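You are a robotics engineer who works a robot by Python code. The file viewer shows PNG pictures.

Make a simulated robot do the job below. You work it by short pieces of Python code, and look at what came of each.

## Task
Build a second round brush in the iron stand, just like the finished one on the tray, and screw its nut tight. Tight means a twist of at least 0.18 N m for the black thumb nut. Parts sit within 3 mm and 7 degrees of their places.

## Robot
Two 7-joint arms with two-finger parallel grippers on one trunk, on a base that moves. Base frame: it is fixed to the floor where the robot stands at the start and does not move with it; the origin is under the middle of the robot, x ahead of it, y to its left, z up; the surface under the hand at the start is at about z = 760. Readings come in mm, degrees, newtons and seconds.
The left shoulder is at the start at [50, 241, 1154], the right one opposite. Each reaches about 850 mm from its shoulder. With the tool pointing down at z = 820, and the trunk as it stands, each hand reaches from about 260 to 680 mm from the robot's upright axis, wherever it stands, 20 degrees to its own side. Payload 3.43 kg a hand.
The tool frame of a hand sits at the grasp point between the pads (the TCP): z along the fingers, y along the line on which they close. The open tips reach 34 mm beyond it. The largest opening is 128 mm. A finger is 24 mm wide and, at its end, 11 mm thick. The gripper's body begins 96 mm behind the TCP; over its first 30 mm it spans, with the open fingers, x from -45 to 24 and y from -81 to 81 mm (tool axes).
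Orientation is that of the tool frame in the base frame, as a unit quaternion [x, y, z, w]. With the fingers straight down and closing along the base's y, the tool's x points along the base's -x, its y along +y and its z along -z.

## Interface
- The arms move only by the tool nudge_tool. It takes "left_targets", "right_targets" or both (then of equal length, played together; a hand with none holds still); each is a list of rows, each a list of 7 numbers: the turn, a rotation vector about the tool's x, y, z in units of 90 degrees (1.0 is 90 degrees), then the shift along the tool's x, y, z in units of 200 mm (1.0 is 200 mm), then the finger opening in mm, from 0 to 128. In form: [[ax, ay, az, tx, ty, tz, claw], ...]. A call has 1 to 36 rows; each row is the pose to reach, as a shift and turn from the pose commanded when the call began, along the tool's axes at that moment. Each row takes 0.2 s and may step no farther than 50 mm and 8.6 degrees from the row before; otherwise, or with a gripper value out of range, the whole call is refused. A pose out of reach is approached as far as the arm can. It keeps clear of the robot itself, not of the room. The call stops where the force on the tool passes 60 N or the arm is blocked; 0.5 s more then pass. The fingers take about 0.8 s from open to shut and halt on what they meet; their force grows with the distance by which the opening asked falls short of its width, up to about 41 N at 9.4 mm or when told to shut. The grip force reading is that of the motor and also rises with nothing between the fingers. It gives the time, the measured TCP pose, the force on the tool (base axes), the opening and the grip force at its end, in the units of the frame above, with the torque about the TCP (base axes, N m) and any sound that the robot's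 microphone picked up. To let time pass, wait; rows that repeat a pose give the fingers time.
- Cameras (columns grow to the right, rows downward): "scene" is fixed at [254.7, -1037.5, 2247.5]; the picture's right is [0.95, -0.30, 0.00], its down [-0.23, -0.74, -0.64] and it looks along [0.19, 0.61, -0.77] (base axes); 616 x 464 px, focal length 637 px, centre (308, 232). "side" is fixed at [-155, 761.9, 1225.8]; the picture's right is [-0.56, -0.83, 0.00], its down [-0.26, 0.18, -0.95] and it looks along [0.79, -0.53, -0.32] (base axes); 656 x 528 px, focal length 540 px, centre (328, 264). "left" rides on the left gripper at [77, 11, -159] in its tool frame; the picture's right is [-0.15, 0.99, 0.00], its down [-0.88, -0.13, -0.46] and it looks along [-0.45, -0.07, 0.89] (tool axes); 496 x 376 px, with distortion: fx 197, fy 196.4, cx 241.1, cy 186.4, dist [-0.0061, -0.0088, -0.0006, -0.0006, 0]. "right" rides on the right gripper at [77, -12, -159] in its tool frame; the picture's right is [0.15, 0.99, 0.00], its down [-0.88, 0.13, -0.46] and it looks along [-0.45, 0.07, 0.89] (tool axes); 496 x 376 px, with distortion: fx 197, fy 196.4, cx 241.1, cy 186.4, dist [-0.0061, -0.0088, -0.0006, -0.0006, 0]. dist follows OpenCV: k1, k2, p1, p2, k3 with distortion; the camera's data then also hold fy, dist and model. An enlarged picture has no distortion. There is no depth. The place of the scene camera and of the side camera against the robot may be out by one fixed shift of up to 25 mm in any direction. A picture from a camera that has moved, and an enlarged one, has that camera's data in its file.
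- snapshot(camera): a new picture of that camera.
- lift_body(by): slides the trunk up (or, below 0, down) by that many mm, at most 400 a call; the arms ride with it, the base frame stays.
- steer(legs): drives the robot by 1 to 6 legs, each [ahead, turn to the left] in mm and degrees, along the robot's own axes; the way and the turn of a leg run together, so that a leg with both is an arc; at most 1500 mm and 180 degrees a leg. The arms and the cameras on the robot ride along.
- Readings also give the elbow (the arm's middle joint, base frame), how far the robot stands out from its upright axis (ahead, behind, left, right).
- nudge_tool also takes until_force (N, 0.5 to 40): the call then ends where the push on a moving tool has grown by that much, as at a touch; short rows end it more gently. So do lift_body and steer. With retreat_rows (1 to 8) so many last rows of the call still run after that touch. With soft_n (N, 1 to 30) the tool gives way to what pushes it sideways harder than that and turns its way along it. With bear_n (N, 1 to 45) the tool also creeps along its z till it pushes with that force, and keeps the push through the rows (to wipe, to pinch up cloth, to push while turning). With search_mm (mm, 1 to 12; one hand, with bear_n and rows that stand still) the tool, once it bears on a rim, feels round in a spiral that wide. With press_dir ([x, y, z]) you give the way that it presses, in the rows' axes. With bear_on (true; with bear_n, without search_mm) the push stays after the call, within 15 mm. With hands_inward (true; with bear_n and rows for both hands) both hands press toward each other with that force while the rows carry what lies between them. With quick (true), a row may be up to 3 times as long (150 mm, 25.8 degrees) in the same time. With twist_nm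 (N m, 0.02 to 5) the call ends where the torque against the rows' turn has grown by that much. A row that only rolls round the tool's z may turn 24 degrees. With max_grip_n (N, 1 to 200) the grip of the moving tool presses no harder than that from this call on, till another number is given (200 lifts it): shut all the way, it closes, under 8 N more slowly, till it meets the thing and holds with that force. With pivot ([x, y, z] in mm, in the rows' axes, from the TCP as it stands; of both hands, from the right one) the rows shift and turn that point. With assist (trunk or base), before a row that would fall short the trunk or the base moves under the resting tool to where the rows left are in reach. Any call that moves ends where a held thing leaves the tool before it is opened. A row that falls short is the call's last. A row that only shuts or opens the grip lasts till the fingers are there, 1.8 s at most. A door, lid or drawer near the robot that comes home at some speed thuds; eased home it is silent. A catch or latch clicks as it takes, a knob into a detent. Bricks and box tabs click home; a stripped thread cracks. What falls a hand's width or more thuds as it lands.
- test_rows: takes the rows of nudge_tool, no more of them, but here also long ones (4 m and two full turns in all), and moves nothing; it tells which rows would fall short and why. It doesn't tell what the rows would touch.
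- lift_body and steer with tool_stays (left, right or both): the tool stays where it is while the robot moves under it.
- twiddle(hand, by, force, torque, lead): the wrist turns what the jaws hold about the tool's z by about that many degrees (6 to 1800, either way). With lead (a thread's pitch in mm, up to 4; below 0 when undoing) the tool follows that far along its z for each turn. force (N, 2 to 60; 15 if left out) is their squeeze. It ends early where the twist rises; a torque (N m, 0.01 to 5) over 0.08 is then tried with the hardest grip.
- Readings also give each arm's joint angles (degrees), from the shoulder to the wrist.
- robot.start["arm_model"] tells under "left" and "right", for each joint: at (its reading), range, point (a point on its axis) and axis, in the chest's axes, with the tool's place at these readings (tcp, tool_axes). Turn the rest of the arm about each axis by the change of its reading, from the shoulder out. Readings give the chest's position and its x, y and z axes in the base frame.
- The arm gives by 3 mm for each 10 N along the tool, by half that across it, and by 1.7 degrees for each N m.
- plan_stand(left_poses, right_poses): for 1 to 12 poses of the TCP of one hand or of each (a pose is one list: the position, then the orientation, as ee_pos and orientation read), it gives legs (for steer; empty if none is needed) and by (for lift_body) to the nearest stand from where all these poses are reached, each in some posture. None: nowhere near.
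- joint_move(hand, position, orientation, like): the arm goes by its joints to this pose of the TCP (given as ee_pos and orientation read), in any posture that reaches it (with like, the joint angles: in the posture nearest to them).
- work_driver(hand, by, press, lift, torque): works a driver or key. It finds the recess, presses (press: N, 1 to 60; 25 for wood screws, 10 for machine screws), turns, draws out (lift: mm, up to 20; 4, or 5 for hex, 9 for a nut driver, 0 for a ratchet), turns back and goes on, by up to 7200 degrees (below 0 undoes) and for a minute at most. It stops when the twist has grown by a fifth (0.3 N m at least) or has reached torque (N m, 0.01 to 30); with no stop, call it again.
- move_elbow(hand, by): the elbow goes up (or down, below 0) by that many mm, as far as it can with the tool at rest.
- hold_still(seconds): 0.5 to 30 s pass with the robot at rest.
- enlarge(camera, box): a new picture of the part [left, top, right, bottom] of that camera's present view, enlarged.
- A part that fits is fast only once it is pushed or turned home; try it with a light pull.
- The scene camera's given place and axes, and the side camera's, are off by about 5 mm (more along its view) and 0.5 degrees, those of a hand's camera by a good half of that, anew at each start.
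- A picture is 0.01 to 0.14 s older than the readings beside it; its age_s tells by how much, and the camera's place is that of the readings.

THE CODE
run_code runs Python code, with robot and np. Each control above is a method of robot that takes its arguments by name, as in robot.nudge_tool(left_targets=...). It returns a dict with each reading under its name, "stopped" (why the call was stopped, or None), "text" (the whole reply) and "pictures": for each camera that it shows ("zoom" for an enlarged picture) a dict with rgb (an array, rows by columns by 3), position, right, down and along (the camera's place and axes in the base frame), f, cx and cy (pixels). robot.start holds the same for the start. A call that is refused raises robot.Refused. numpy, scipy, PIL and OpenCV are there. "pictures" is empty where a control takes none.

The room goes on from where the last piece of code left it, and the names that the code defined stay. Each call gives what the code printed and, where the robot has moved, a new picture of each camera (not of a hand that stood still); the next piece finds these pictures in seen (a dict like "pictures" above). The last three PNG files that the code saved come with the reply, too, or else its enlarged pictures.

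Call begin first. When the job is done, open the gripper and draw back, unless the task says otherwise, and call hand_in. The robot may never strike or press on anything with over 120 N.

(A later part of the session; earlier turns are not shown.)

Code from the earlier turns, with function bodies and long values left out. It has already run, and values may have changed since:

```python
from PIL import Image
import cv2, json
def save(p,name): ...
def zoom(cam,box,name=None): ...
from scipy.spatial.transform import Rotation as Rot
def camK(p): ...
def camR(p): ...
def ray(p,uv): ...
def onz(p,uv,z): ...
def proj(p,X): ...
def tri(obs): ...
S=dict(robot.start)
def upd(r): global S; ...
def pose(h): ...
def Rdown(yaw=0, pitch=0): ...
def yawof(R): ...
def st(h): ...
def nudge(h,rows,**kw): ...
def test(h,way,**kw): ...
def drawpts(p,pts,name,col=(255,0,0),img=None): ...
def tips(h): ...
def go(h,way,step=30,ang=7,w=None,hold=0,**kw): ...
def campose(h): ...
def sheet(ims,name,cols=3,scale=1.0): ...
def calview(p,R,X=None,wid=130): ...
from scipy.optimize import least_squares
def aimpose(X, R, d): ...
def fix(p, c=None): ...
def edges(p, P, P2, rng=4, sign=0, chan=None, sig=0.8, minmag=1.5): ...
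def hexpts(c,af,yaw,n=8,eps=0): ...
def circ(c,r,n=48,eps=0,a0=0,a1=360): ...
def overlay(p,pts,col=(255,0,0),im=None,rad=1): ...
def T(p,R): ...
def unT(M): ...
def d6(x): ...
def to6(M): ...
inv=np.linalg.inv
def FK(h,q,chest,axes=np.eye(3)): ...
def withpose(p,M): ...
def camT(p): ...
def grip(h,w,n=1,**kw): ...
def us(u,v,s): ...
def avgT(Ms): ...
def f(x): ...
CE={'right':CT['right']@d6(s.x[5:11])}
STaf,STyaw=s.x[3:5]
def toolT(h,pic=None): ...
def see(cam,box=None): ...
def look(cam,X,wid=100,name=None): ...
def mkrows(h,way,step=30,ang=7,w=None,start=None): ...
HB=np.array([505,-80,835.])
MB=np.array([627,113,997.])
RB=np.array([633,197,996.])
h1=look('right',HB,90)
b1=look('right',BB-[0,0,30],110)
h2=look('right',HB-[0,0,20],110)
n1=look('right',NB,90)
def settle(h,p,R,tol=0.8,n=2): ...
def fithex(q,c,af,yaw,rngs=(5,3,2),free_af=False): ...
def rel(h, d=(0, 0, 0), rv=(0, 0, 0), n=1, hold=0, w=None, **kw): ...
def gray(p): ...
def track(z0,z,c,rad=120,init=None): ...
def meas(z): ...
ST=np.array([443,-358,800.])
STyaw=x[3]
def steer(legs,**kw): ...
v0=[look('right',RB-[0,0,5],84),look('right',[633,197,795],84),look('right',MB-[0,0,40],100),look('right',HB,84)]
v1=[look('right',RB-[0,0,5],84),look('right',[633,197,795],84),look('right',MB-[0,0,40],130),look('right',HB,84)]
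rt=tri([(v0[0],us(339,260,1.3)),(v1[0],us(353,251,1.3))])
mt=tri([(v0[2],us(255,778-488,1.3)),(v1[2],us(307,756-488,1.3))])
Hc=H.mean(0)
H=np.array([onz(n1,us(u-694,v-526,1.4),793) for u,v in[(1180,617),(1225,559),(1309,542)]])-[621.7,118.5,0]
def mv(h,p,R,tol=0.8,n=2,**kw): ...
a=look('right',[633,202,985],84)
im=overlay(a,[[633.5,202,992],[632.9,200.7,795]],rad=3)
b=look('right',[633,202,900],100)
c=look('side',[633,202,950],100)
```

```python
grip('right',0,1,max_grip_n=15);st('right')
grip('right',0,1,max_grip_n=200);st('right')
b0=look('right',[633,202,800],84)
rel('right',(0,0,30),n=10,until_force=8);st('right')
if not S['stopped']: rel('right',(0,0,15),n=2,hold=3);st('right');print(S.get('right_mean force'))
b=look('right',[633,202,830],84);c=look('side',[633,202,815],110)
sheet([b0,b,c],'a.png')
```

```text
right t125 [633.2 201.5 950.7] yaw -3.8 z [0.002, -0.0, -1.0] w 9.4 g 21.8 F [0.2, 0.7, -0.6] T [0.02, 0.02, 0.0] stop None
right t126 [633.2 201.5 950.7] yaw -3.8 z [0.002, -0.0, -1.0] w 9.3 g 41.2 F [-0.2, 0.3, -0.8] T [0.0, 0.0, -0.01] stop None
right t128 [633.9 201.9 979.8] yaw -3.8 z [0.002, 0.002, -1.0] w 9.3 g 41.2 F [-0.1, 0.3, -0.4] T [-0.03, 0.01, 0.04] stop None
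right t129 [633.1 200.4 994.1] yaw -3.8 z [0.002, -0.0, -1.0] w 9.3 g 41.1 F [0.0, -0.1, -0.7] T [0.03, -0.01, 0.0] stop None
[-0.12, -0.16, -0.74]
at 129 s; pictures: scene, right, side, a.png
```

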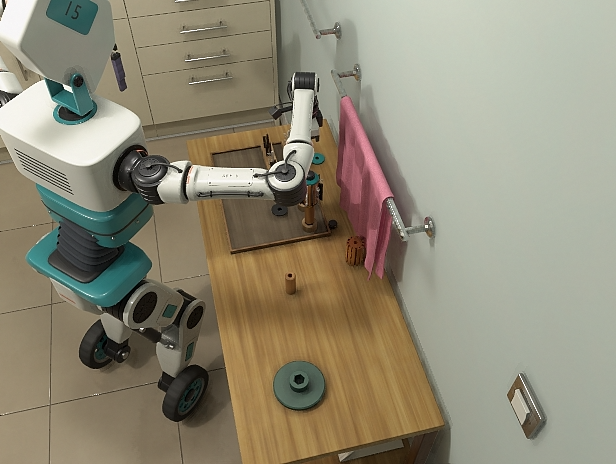

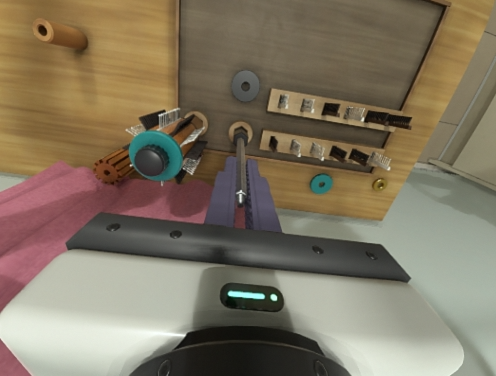

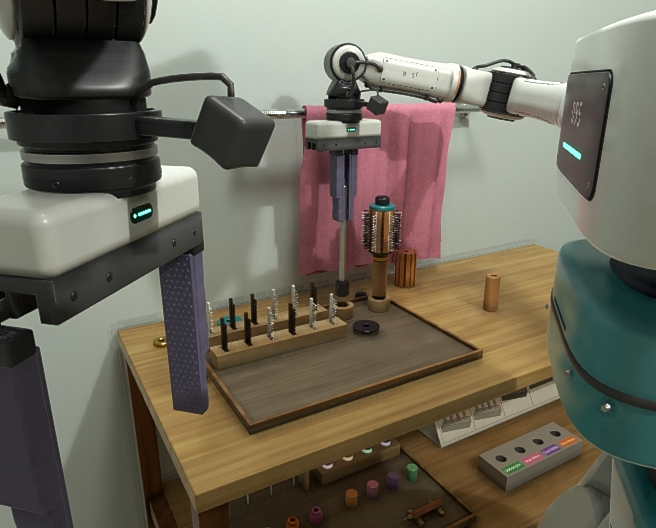

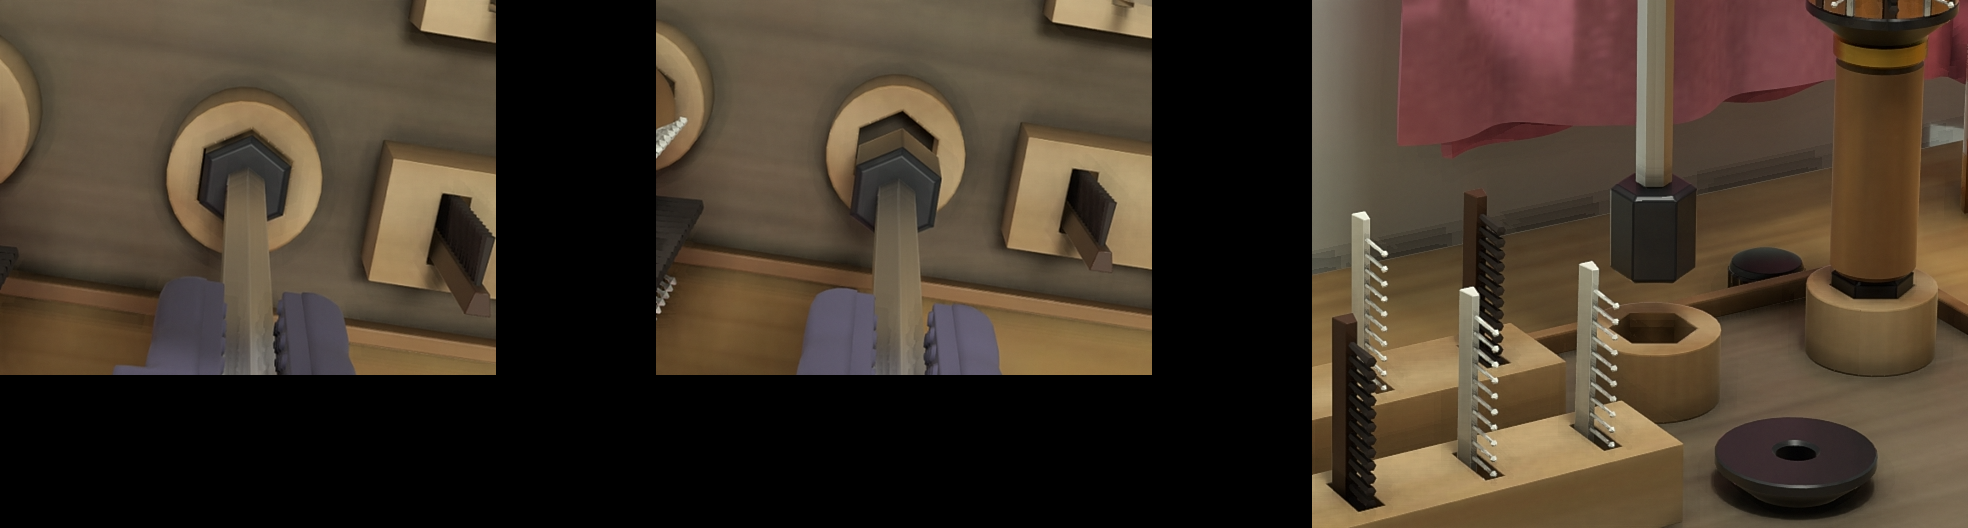

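```python
def toolpic(p): return withpose(p,CE[p['hand']])   # picture posed in the tool frame
bt=toolpic(b)
H=np.array([onz(bt,(u-656,v),157) for u,v in[(903,148),(941,176),(935,224),(852,212),(857,171)]]);print(H)
way=[([560,205,1060],Rdown(-3.5)),([500,100,1060],Rdown(-3.5)),([470,-150,1060],Rdown(0)),([443.4,-357.6,1030],Rdown(0))]
print(test('right',way))
go('right',way[:2]);st('right')
steer([[0,-26]])
print(test('right',way[3:]));st('right')
```

```text
[[ 12.87  -0.17 157.  ]
 [  6.77  11.45 157.  ]
 [ -6.91  11.93 157.  ]
 [ -6.88 -11.9  157.  ]
 [  4.78 -11.96 157.  ]]
right hand would fall short: row 4 (row 4: joint 6, 7 at its end (1 is at the shoulder); short by 119.0 mm and 0.0 degrees; another posture of the arm reaches the last pose; with assist the robot looks for a place from which the rows are in reach)
right t131 [ 497.3   99.8 1061.9] yaw -3.8 z [0.002, 0.002, -1.0] w 9.3 g 40.6 F [-0.1, -1.1, -0.7] T [-0.03, -0.01, 0.03] stop None
base [26.1, 203.8, 15.6] None [465.0, 280.0, 559.0, 613.0]
right hand would fall short: row 1 (row 1: joint 7 at its end (1 is at the shoulder); short by 35.0 mm and 4.0 degrees; another posture of the arm reaches the last pose; with assist the robot looks for a place from which the rows are in reach)
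right t133 [ 408.1  -92.  1061.6] yaw -29.1 z [0.002, -0.001, -1.0] w 9.3 g 40.8 F [-0.6, 0.3, -1.4] T [0.05, 0.01, 0.01] stop None
at 133 s; pictures: scene, right, left, side
```

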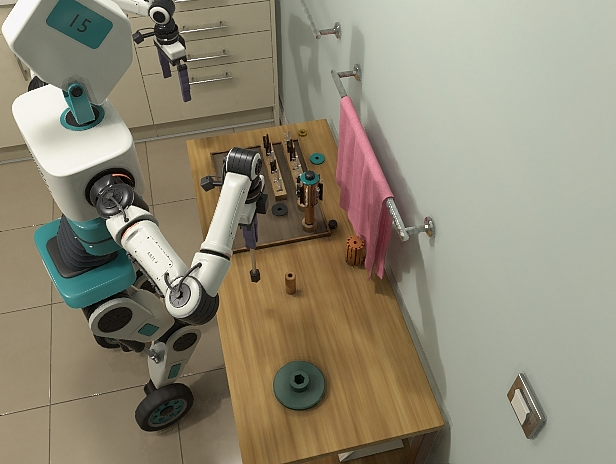

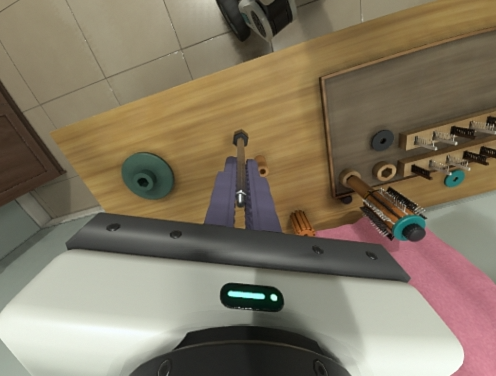

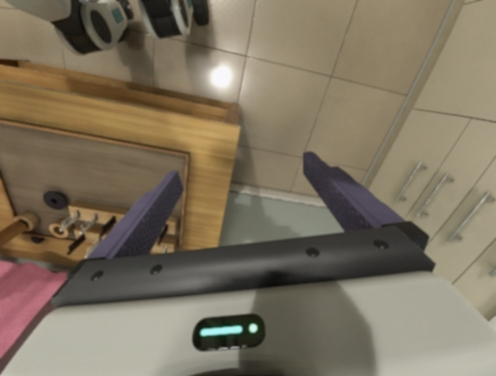

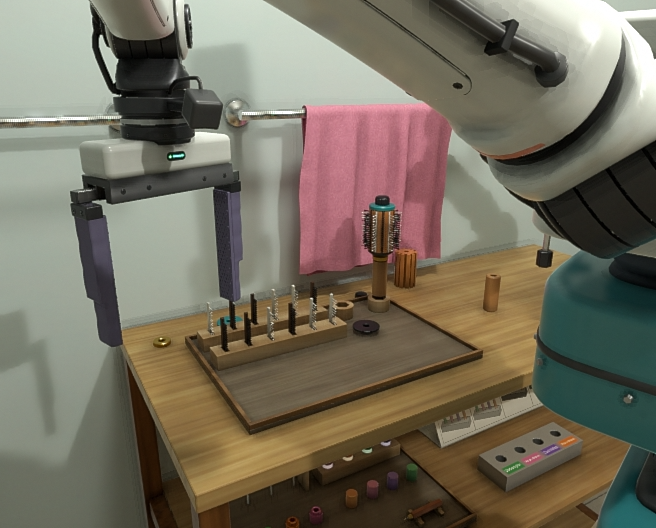

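```python
way=[([443,-300,1050],Rdown(-60)),([443.4,-357.6,1020],Rdown(-60))]
print(test('right',way))
go('right',way);mv('right',np.array([443.4,-357.6,1000]),Rdown(-60));st('right');print(S['right_joint angles'])
a=look('right',ST,84);b=look('scene',ST+[0,0,10],80)
im=overlay(a,hexpts(ST,STaf,STyaw))
sheet([im,b],'a.png',scale=1.5)
```

```text
every row is in reach
right t138 [ 443.8 -357.6 1001. ] yaw -59.7 z [0.001, -0.01, -1.0] w 9.3 g 41.6 F [-0.3, -0.3, -0.5] T [-0.01, -0.01, -0.02] stop None
[71.2, 109.0, -64.5, 89.3, -84.5, 97.4, -122.6]
at 139 s; pictures: scene, right, side, a.png
```

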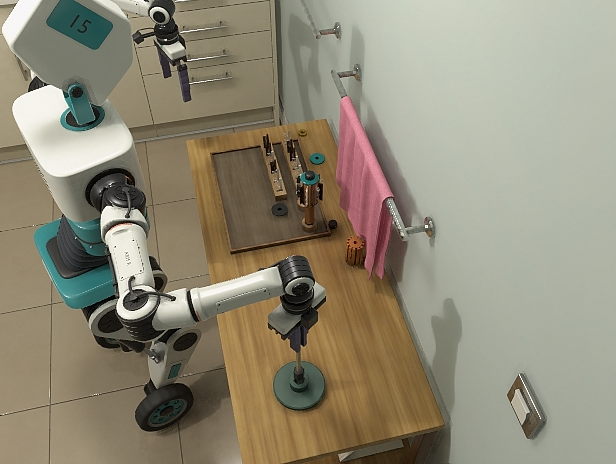

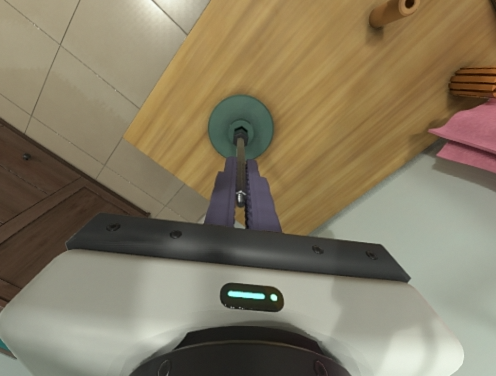

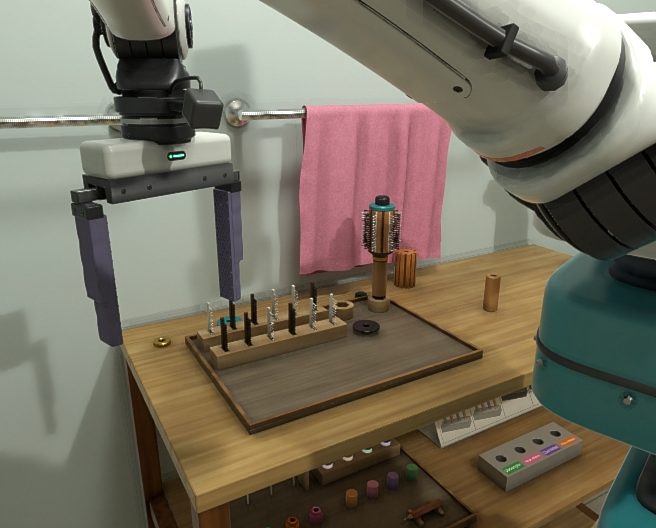

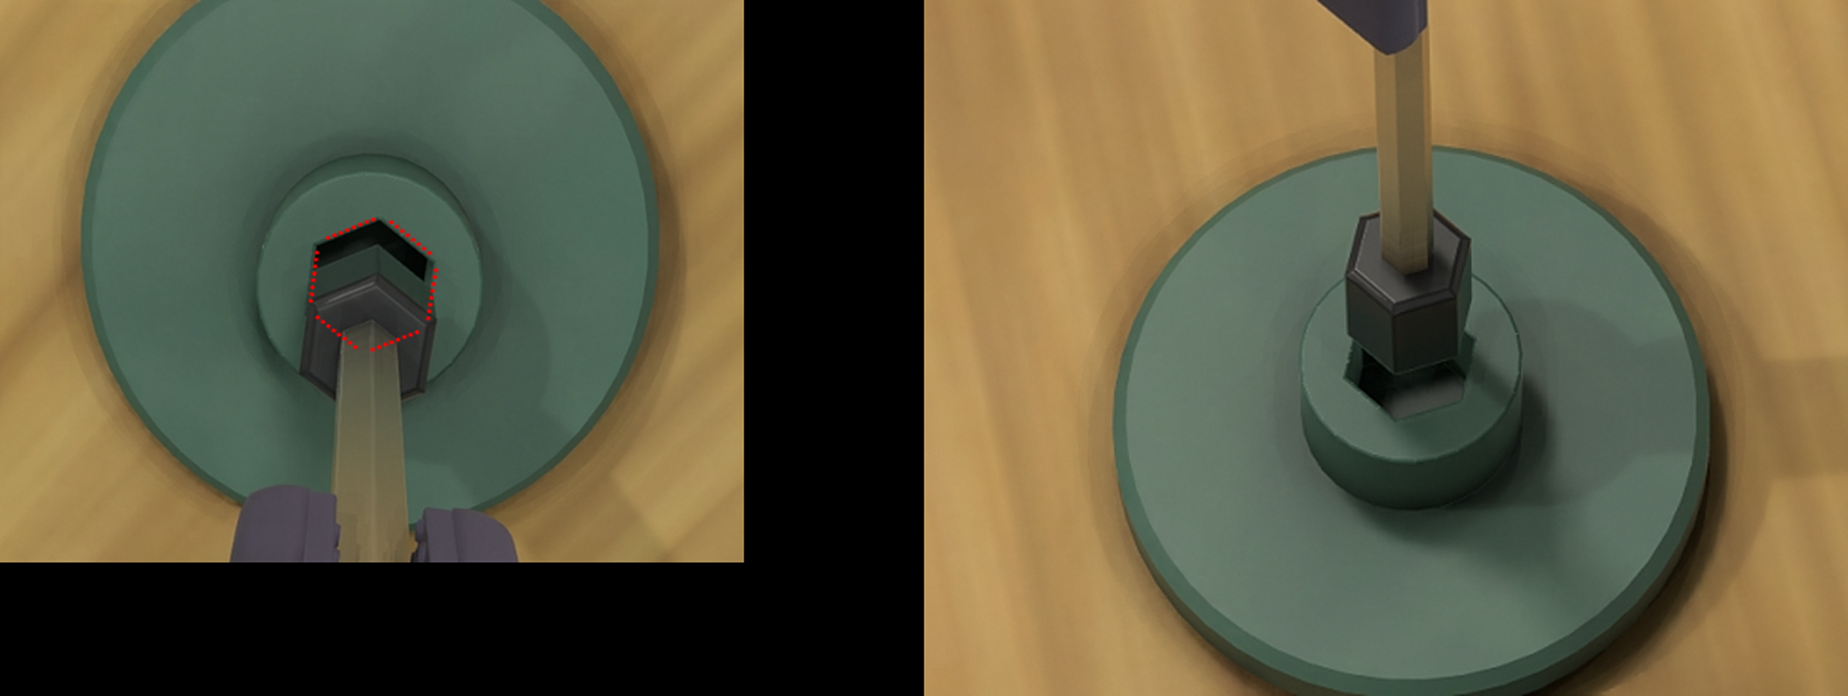

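```python
def tp(h,pt,M=None):
    M=toolT(h) if M is None else M
    return M[:3,:3]@np.array(pt,float)+M[:3,3]
def aim(h,pt,X,R,tol=0.5,atol=0.3,n=4,gain=1.0,verbose=False):
    # bring the tool-fixed point pt to X with orientation R
    for i in range(n+1):
        M=toolT(h);p0,R0=unT(M);e=np.array(X)-tp(h,pt,M);ea=np.degrees((R*R0.inv()).as_rotvec())
        if verbose: print('  ',e,ea)
        if (np.linalg.norm(e[:2])<tol and abs(e[2])<2*tol and np.linalg.norm(ea)<atol) or i==n: return e,ea
        g=1.0 if (np.linalg.norm(e)>2 or np.linalg.norm(ea)>1) else gain
        Rn=Rot.from_rotvec(np.radians(ea*g))*R0;pn=tp(h,pt,M)+e*g-Rn.apply(pt)
        go(h,[(pn,Rn)],step=20,hold=3)
        if S['stopped']: print('stopped',S['stopped']);return e,ea
HP=[-0.7,0,183.7]
print(aim('right',HP,ST+[0,0,3.5],Rdown(-59.8),verbose=True,gain=0.7));st('right')
a=look('right',ST,84);b=look('scene',ST+[0,0,10],80)
sheet([a,b],'a.png',scale=1.5)
```

```text
[ -1.13   2.06 -13.32] [ 0.53  0.16 -0.03]
   [ 1.45 -0.59 -0.41] [-0.14 -0.18  0.48]
   [ 0.03 -0.95 -0.05] [-0.19 -0.14 -0.01]
   [-0.63  0.34  0.45] [-0.07  0.32 -0.01]
   [-0.07 -1.37  1.59] [-0.19 -0.1  -0.01]
(array([-0.07, -1.37,  1.59]), array([-0.19, -0.1 , -0.01]))
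right t142 [ 443.6 -356.1  985.7] yaw -59.7 z [-0.001, 0.003, -1.0] w 9.3 g 41.3 F [0.3, -0.2, -0.7] T [0.0, 0.0, -0.02] stop None
at 142 s; pictures: scene, right, side, a.png
```

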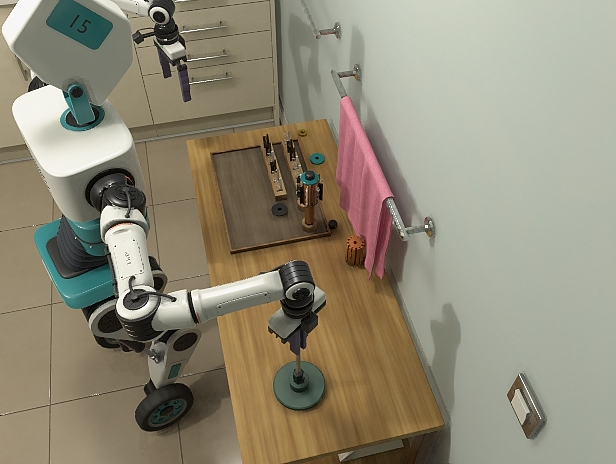

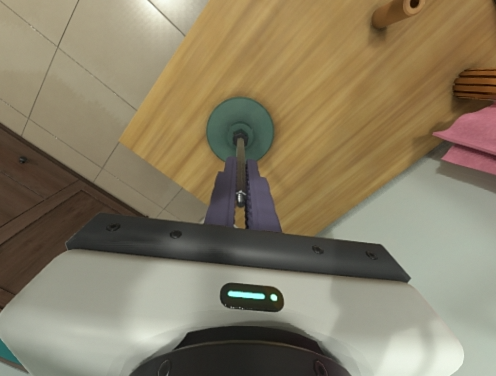

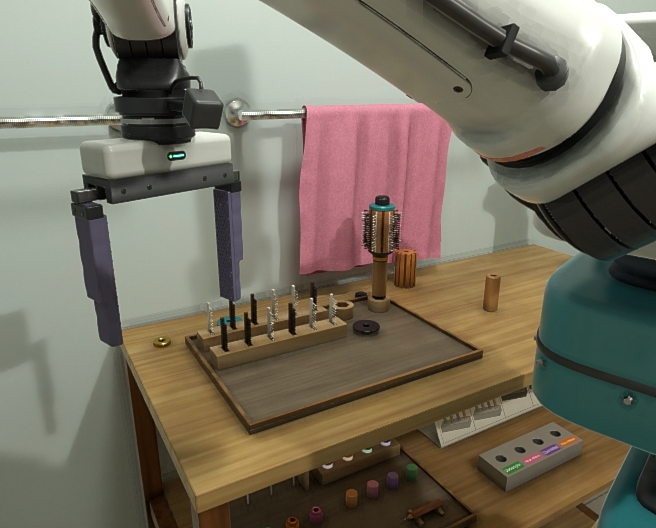

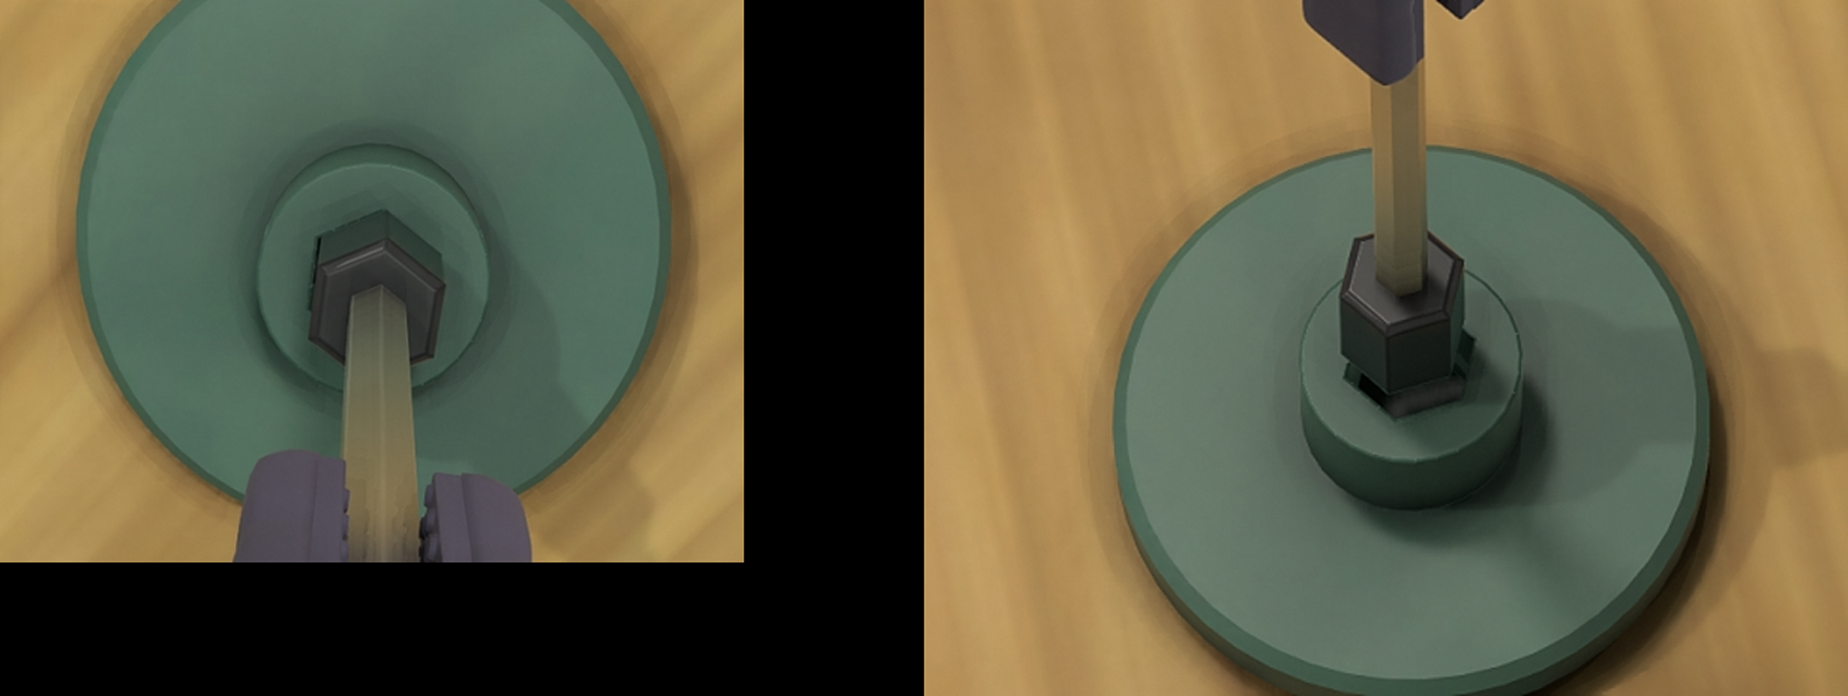

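```python
def fitcirc(q,c,r,rngs=(8,4,2),free_r=False,n=60,a0=0,a1=360,sign=0,chan=None,ret=False):
    x=np.r_[c[0],c[1],r]
    for rng in rngs:
        m,nn,ok,mag=edges(q,circ([x[0],x[1],c[2]],x[2],n,0,a0,a1),circ([x[0],x[1],c[2]],x[2],n,0.01,a0,a1),rng=rng,sign=sign,chan=chan)
        s=least_squares(lambda y:np.r_[((proj(q,circ([y[0],y[1],c[2]],y[2],n,0,a0,a1))-m)*nn).sum(1)[ok],(y[2]-r)*(0.01 if free_r else 30)],x,loss='cauchy',f_scale=0.5);x=s.x
    return np.r_[x[:2],c[2]],x[2],float(np.median(np.abs(s.fun))),int(ok.sum())
c,r_,e,n=fitcirc(a,ST,22,free_r=True);print(c,r_,e,n)
d=c-tp('right',HP,a['M']);print(d)
rel('right',[d[0],d[1],0],hold=3)
a=look('right',ST,84);c,r_,e,n=fitcirc(a,ST,22,free_r=True);print(c-tp('right',HP,a['M']),r_,e)
r=nudge('right',[[0,0,0,0,0,0,0]]*3,bear_n=8,search_mm=3);print(r['text'])
a2=look('right',ST,84);b=look('scene',ST+[0,0,10],80)
sheet([a,a2,b],'a.png',scale=1.0)
```

```text
[ 442.95 -358.16  800.  ] 23.353345287728004 0.1657704788261377 55
[-0.57 -1.43 -2.  ]
[ 0.37  0.13 -3.  ] 23.421209252506458 0.13281415532155139
t: 162.3
left_ee_pos: [344.8, 613.4, 1010.4]
left_orientation: [-0.138, 0.99, 0.0, 0.001]
left_force: [0.3, -0.7, -0.5]
left_mean force: [0.03, -0.04, -0.06]
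left_ft_torque: [-0.03, 0.01, -0.02]
left_width: 127.9
left_grip_force: 0.1
left_joint angles: [-38.1, 125.8, 40.4, 109.9, 115.0, -77.9, 40.4]
left_elbow: [69.2, 719.3, 1300.2]
right_ee_pos: [444.2, -358.7, 958.3]
right_orientation: [0.508, 0.861, 0.0, -0.001]
right_force: [0.7, 0.7, 5.5]
right_mean force: [1.04, 0.01, 6.49]
right_ft_torque: [0.21, 0.09, 0.0]
right_width: 9.3
right_grip_force: 41.5
right_joint angles: [65.3, 109.6, -69.0, 89.4, -81.9, 87.8, -122.2]
right_elbow: [145.1, -321.9, 1202.8]
right joints allow a turn about the tool's z of: [290.0, -50.0]
the right tool went since the first touch: [2.1, 0.4, -0.1]
trunk travel left (down, up): [-332.0, 69.0]
robot x, y, heading: [26.1, 203.8, 15.5]
stands out: [465.0, 280.0, 560.0, 702.0]
chest position: [25.3, 205.7, 1159.0]
chest axes: [[0.963, 0.2694, 0.0003], [-0.2694, 0.963, -0.0008], [-0.0005, 0.0007, 1.0]]
at 162 s; pictures: scene, right, side, a.png
```

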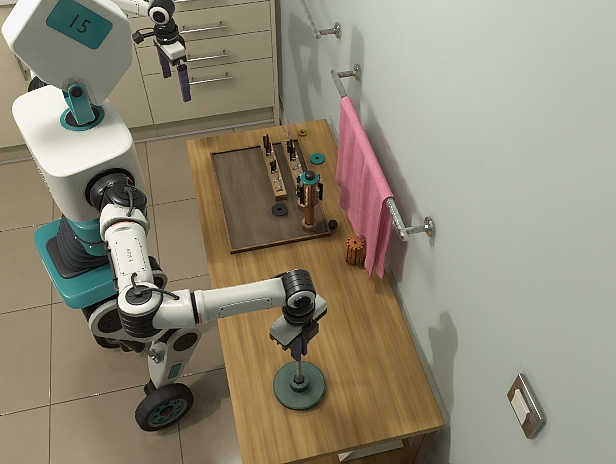

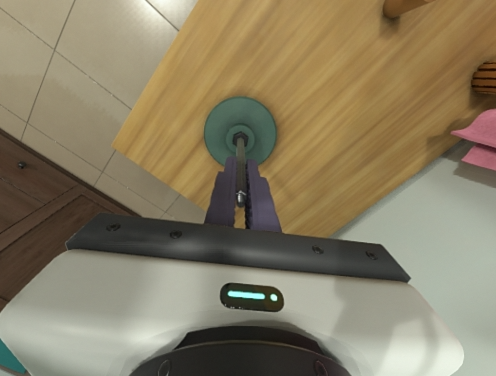

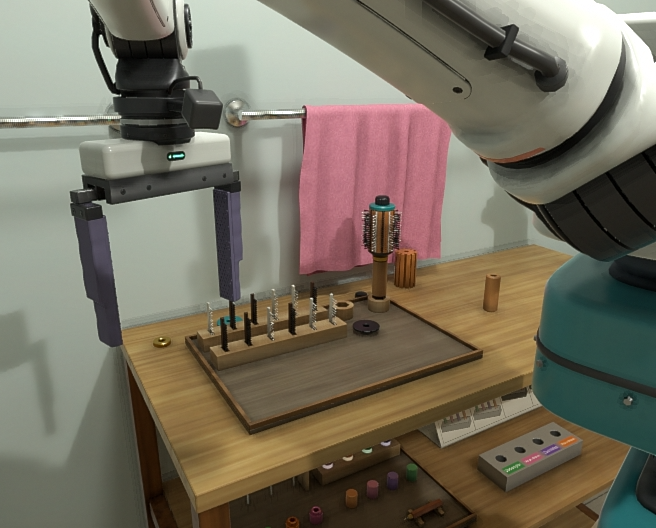

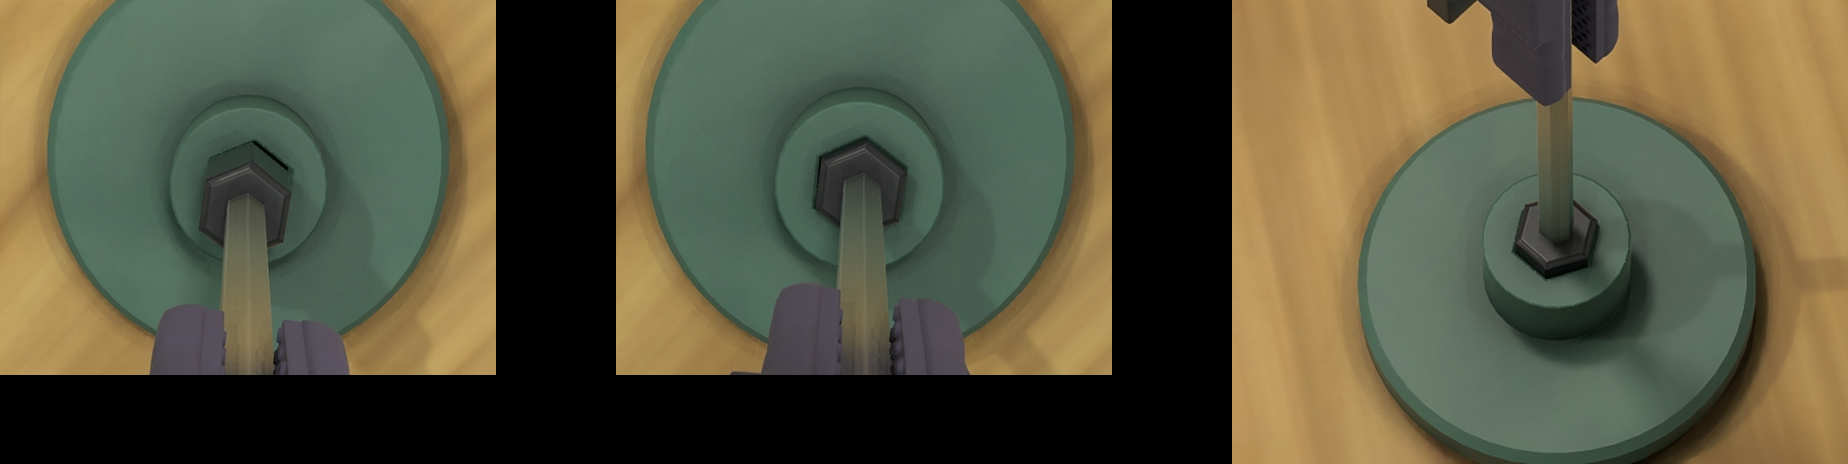

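```python
rel('right',(0,0,1.2),hold=2);st('right')
grip('right',16,1,max_grip_n=200);grip('right',40,1);st('right')
a0=look('right',[443,-358,985],84)
rel('right',(0,0,90),n=6,hold=2);st('right')
a1=look('right',[443,-358,985],84)
go('right',[([443,-358,1060],Rdown(-130))],hold=2);a2=look('right',[443,-358,985],84)
go('right',[([443,-358,1060],Rdown(-200))],hold=2);a3=look('right',[443,-358,985],84)
sheet([a0,a1,a2,a3],'a.png',cols=2,scale=1.4);print(S['right_joint angles'])
```

```text
right t163 [ 444.7 -358.9  958.3] yaw -60.1 z [-0.004, 0.0, -1.0] w 9.3 g 40.4 F [-0.2, 0.4, 4.2] T [0.02, 0.09, -0.02] stop None
right t165 [ 445.6 -359.5  957.3] yaw -60.0 z [-0.003, 0.002, -1.0] w 40.1 g 0.1 F [-0.1, -0.7, -0.4] T [0.0, 0.02, 0.0] stop None
right t167 [ 445.  -359.6 1044.6] yaw -60.0 z [-0.003, 0.002, -1.0] w 40.1 g 0.0 F [0.5, -0.3, 0.0] T [0.0, -0.04, -0.01] stop None
[49.6, 112.0, -42.8, 84.7, -76.8, 100.1, 15.4]
at 173 s; pictures: scene, right, side, a.png
```

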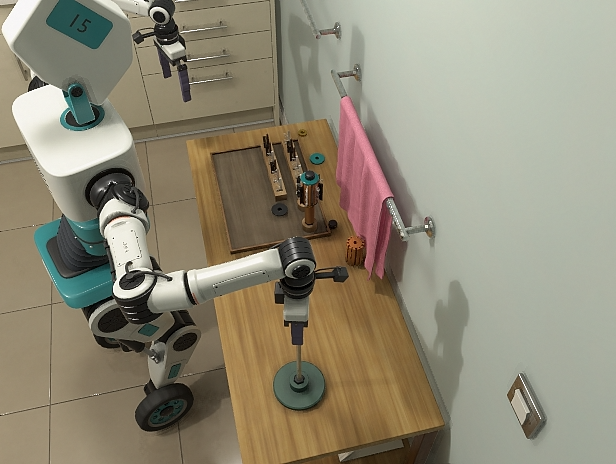

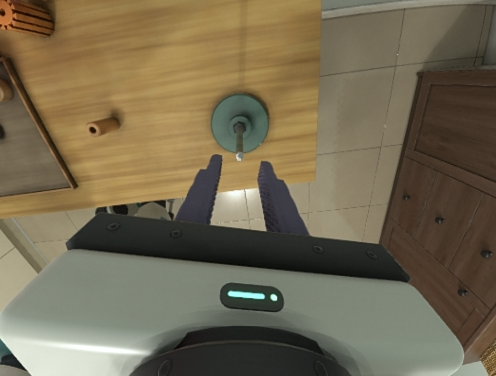

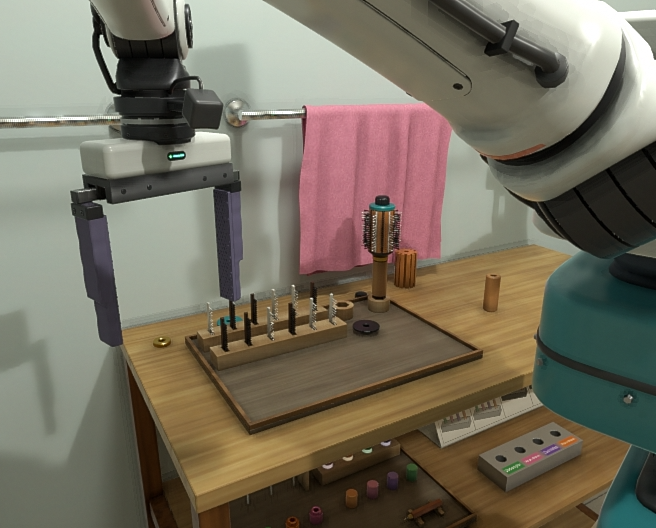

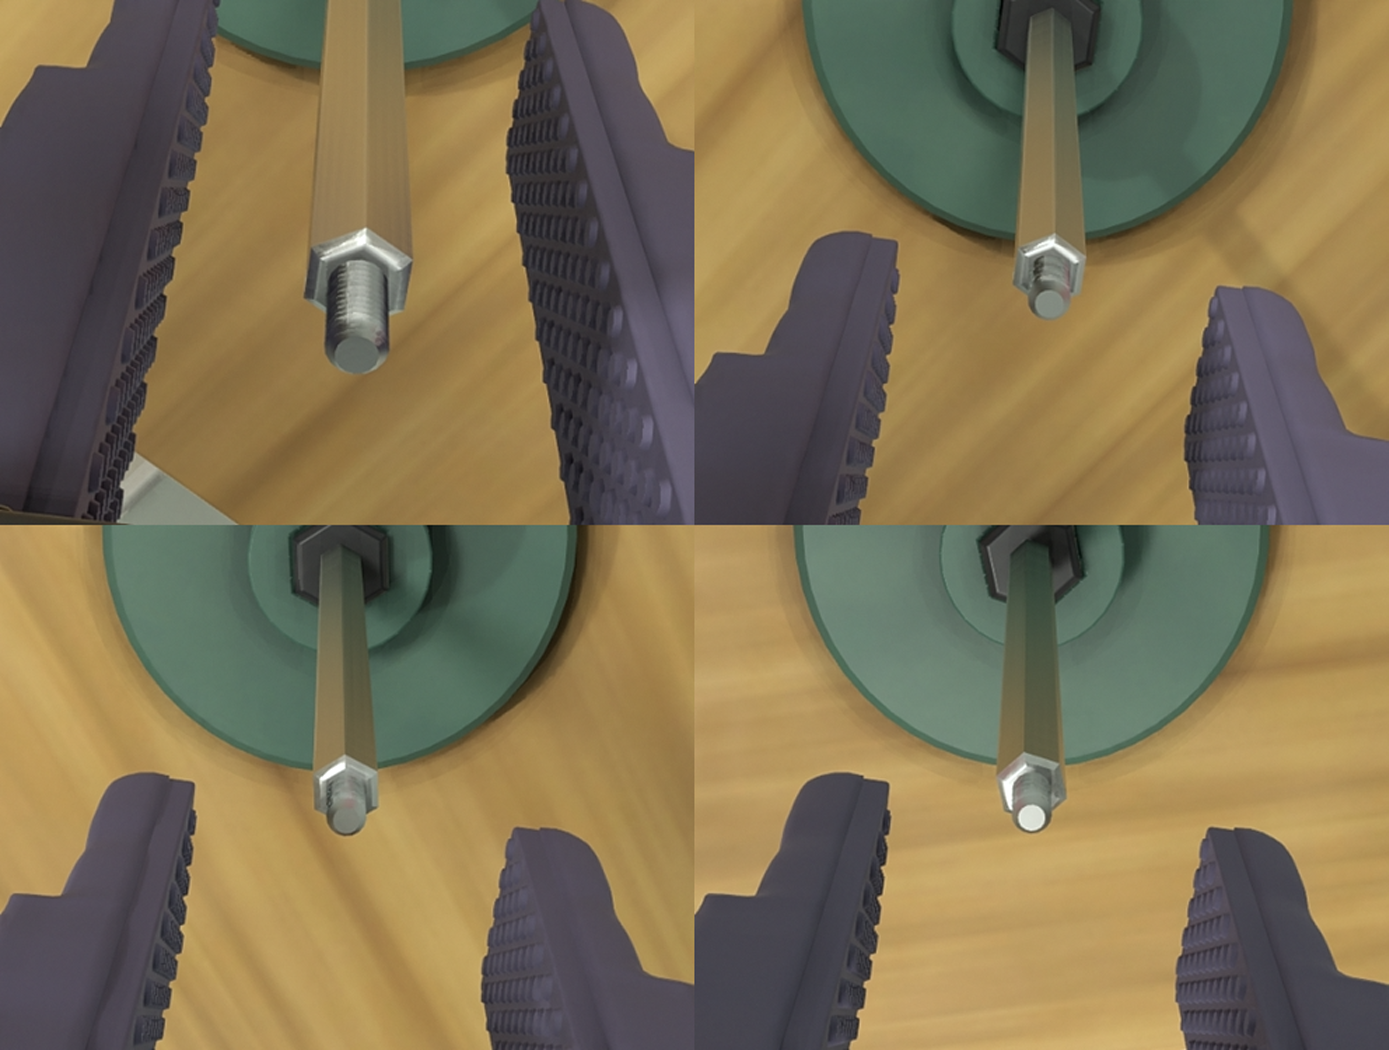

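```python
obs=[(a0,us(356,352,1.4)),(a1,us(355,303,1.4)),(a2,us(345,291,1.4)),(a3,us(337,291,1.4))]
TIP,e=tri(obs);print(TIP,e)
HB=np.array([505,-78.2,833.6])
Rh=Rdown(-40,30);G=HB-[0,0,22]
way=[([460,-260,1070],Rdown(-120)),([480,-150,1000],Rdown(-50,15)),(aimpose(G,Rh,15)+[0,0,60],Rh)]
print(test('right',way+[(aimpose(G,Rh,15),Rh)]))
go('right',way,w=55,hold=2);st('right');print(S['right_joint angles'])
a=look('right',HB-[0,0,25],90)
im=overlay(a,np.r_[circ(HB,12.3),circ(HB-[0,0,2],14),circ([HB[0],HB[1],760],14)]);Image.fromarray(cv2.resize(im,None,fx=1.5,fy=1.5)).save('a.png')
```

```text
[ 443.66 -357.24 1000.76] [0.24, 0.4, 0.18, 0.07]
every row is in reach
right t179 [496.8 -73.8 884.3] yaw -39.8 z [0.384, -0.32, -0.866] w 54.9 g 0.1 F [-0.5, -0.1, 1.0] T [0.0, 0.03, -0.01] stop None
[27.3, 69.4, -38.0, 133.7, -138.7, 105.0, -76.2]
at 179 s; pictures: scene, right, side, a.png
```

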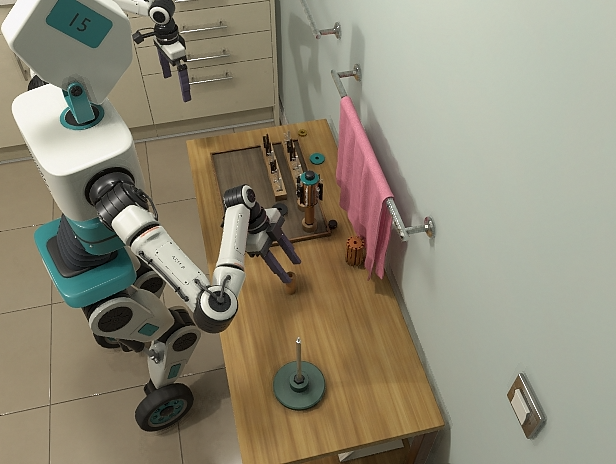

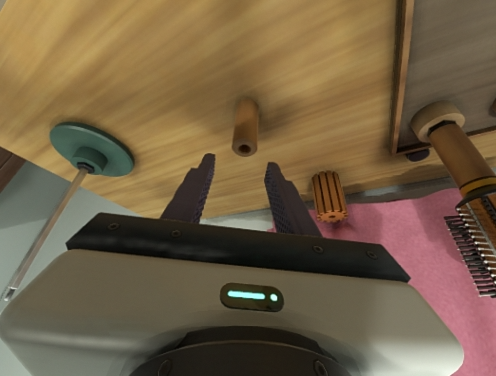

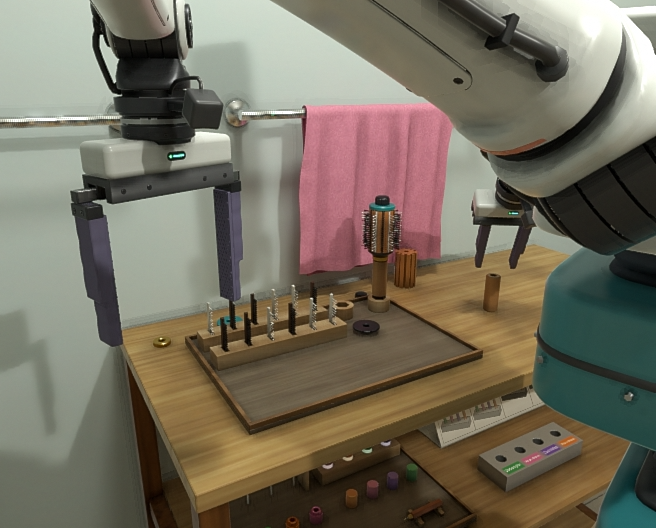

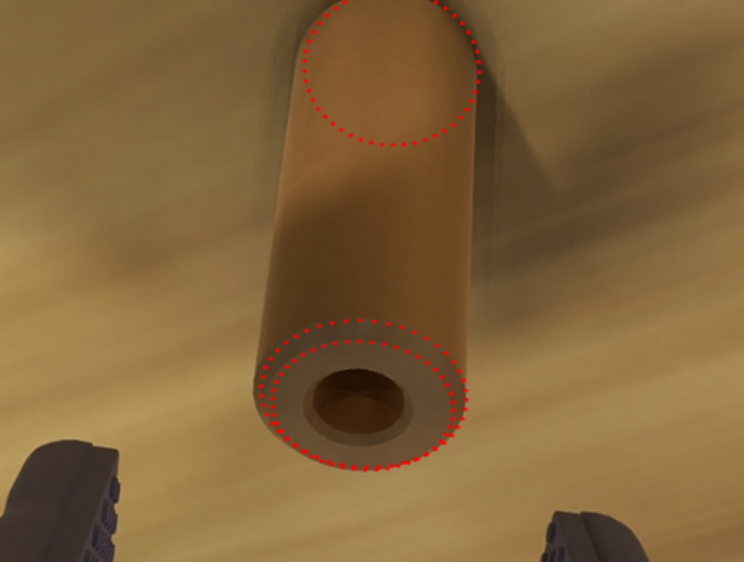

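```python
HB=HB+np.array([-0.3,-0.4,0]);G=HB-[0,0,22]
go('right',[(aimpose(G,Rh,15),Rh)],step=12,until_force=5);st('right')
print(aim('right',[0,0,15],G,Rh,tol=0.7,n=2))
grip('right',0,1,max_grip_n=12);grip('right',0,1,max_grip_n=200);st('right')
a=look('right',HB-[0,0,30],110);Mg=a['M']
rel('right',(0,0,60),n=5,hold=2);st('right')
b=look('right',HB+[0,0,30],110)
HT=inv(Mg)@T([HB[0],HB[1],760],Rot.identity())   # handle's foot frame in the tool
def cyl(r,z0,z1): return np.r_[circ([0,0,z0],r),circ([0,0,z1],r)]
def tf(M,P): return np.atleast_2d(P)@M[:3,:3].T+M[:3,3]
sheet([overlay(a,tf(a['M']@HT,cyl(14.3,2,71.6))),overlay(b,tf(b['M']@HT,cyl(14.3,2,71.6)))],'a.png',scale=1.5)
```

```text
right t182 [500.7 -74.4 825.7] yaw -40.2 z [0.385, -0.324, -0.864] w 54.9 g 0.0 F [-0.2, 0.6, 0.2] T [0.0, 0.0, 0.03] stop None
(array([ 0.17,  0.26, -0.03]), array([ 0.08,  0.1 , -0.21]))
right t187 [497.8 -74.5 826.6] yaw -40.2 z [0.377, -0.315, -0.871] w 27.6 g 40.5 F [-0.1, -0.9, 0.3] T [0.01, 0.0, -0.04] stop None
right t188 [499.3 -74.1 884.8] yaw -40.1 z [0.377, -0.315, -0.871] w 27.6 g 40.2 F [-0.4, 0.1, -0.1] T [0.0, -0.02, 0.01] stop None
at 188 s; pictures: scene, right, side, a.png
```

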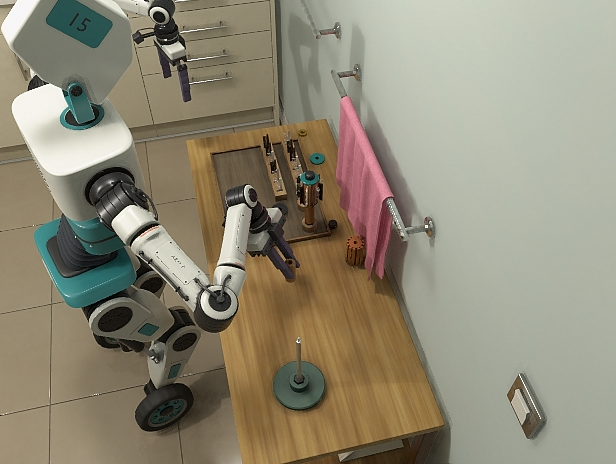

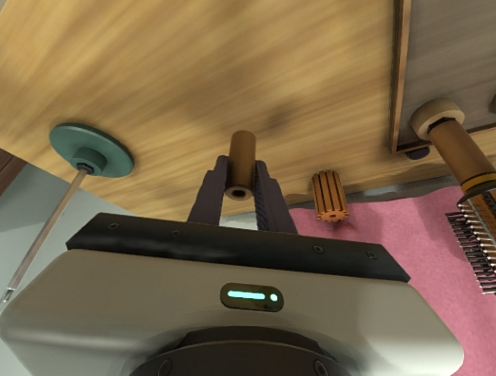

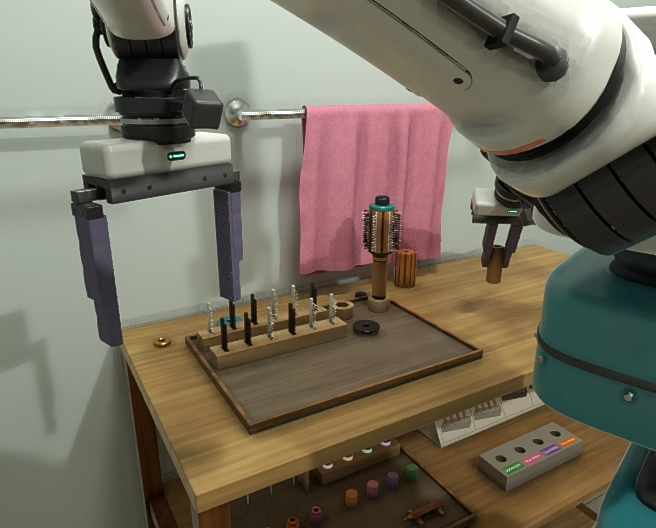

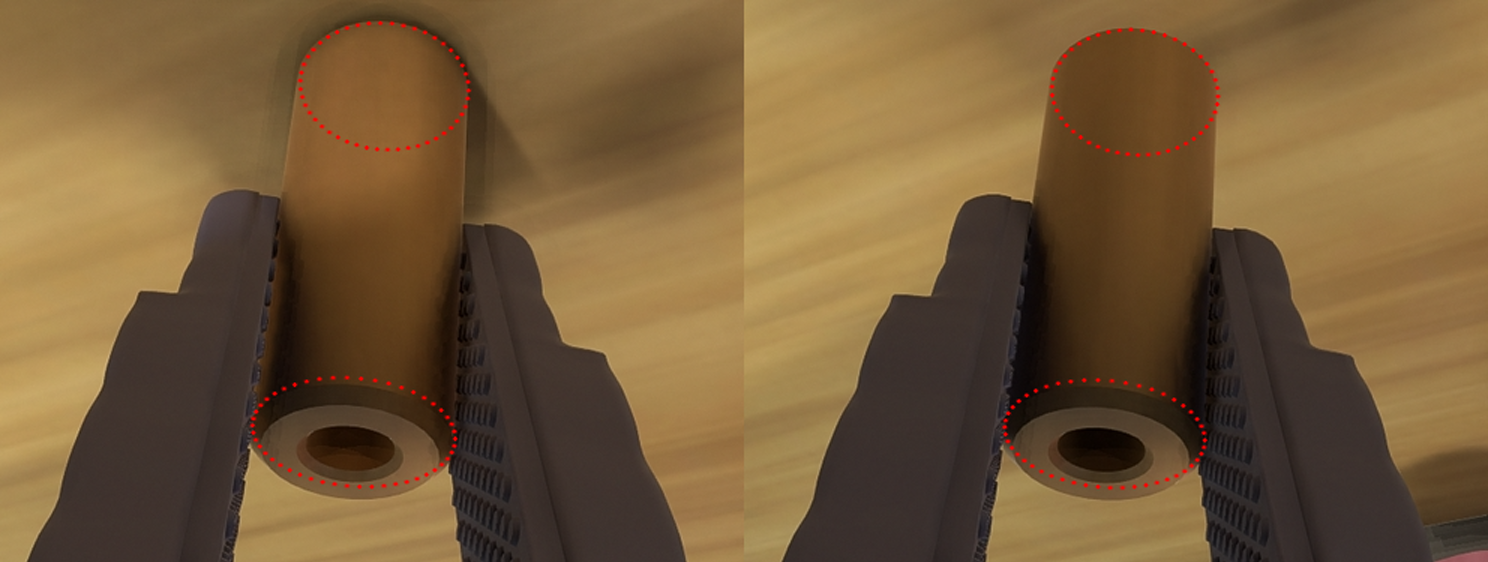

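```python
def held(Mg,X,flat=True):
    # frame of a held part (origin X, axes upright) in the tool; the grip centres it in y
    Hh=inv(Mg)@T(X,Rot.identity());u=Hh[:3,2].copy()
    if flat: u[1]=0;u/=np.linalg.norm(u);Hh[1,3]=0
    return Hh[:3,3].copy(),u
def Rfor(u,yaw):
    # tool orientation near Rdown(yaw,lean) that makes the tool-fixed direction u point straight up
    R=Rdown(yaw,np.degrees(np.arctan2(-u[0],-u[2])));v=R.apply(u);ax=np.cross(v,[0,0,1])
    return Rot.from_rotvec(ax)*R
FP,UP=held(Mg,[HB[0]+0.3,HB[1]-0.3,760]);print(FP,UP)
Rh=Rfor(UP,-50)
way=[(np.array([480,-180,1040])-Rh.apply(FP),Rh),(TIP+[0,0,30]-Rh.apply(FP),Rh)]
print(test('right',way+[([TIP[0],TIP[1],802]-Rh.apply(FP),Rh)]))
go('right',way,hold=2);st('right')
a=look('right',TIP+[0,0,5],84);b=look('scene',TIP+[0,0,10],80)
sheet([overlay(a,[TIP,tp('right',FP,a['M'])],rad=3),b],'a.png',scale=1.5)
```

```text
[24.95  0.   61.51] [-0.49  0.   -0.87]
right hand would fall short: row 1, 2 (row 1: joint 6 at its end (1 is at the shoulder); short by 46.0 mm and 2.0 degrees; another posture of the arm reaches the last pose; with assist the robot looks for a place from which the rows are in reach)
right t194 [ 479.  -160.1 1083. ] yaw -48.7 z [0.331, -0.373, -0.867] w 27.5 g 40.1 F [0.0, -0.3, 0.1] T [0.0, -0.01, 0.01] stop None
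at 194 s; pictures: scene, right, side, a.png
```

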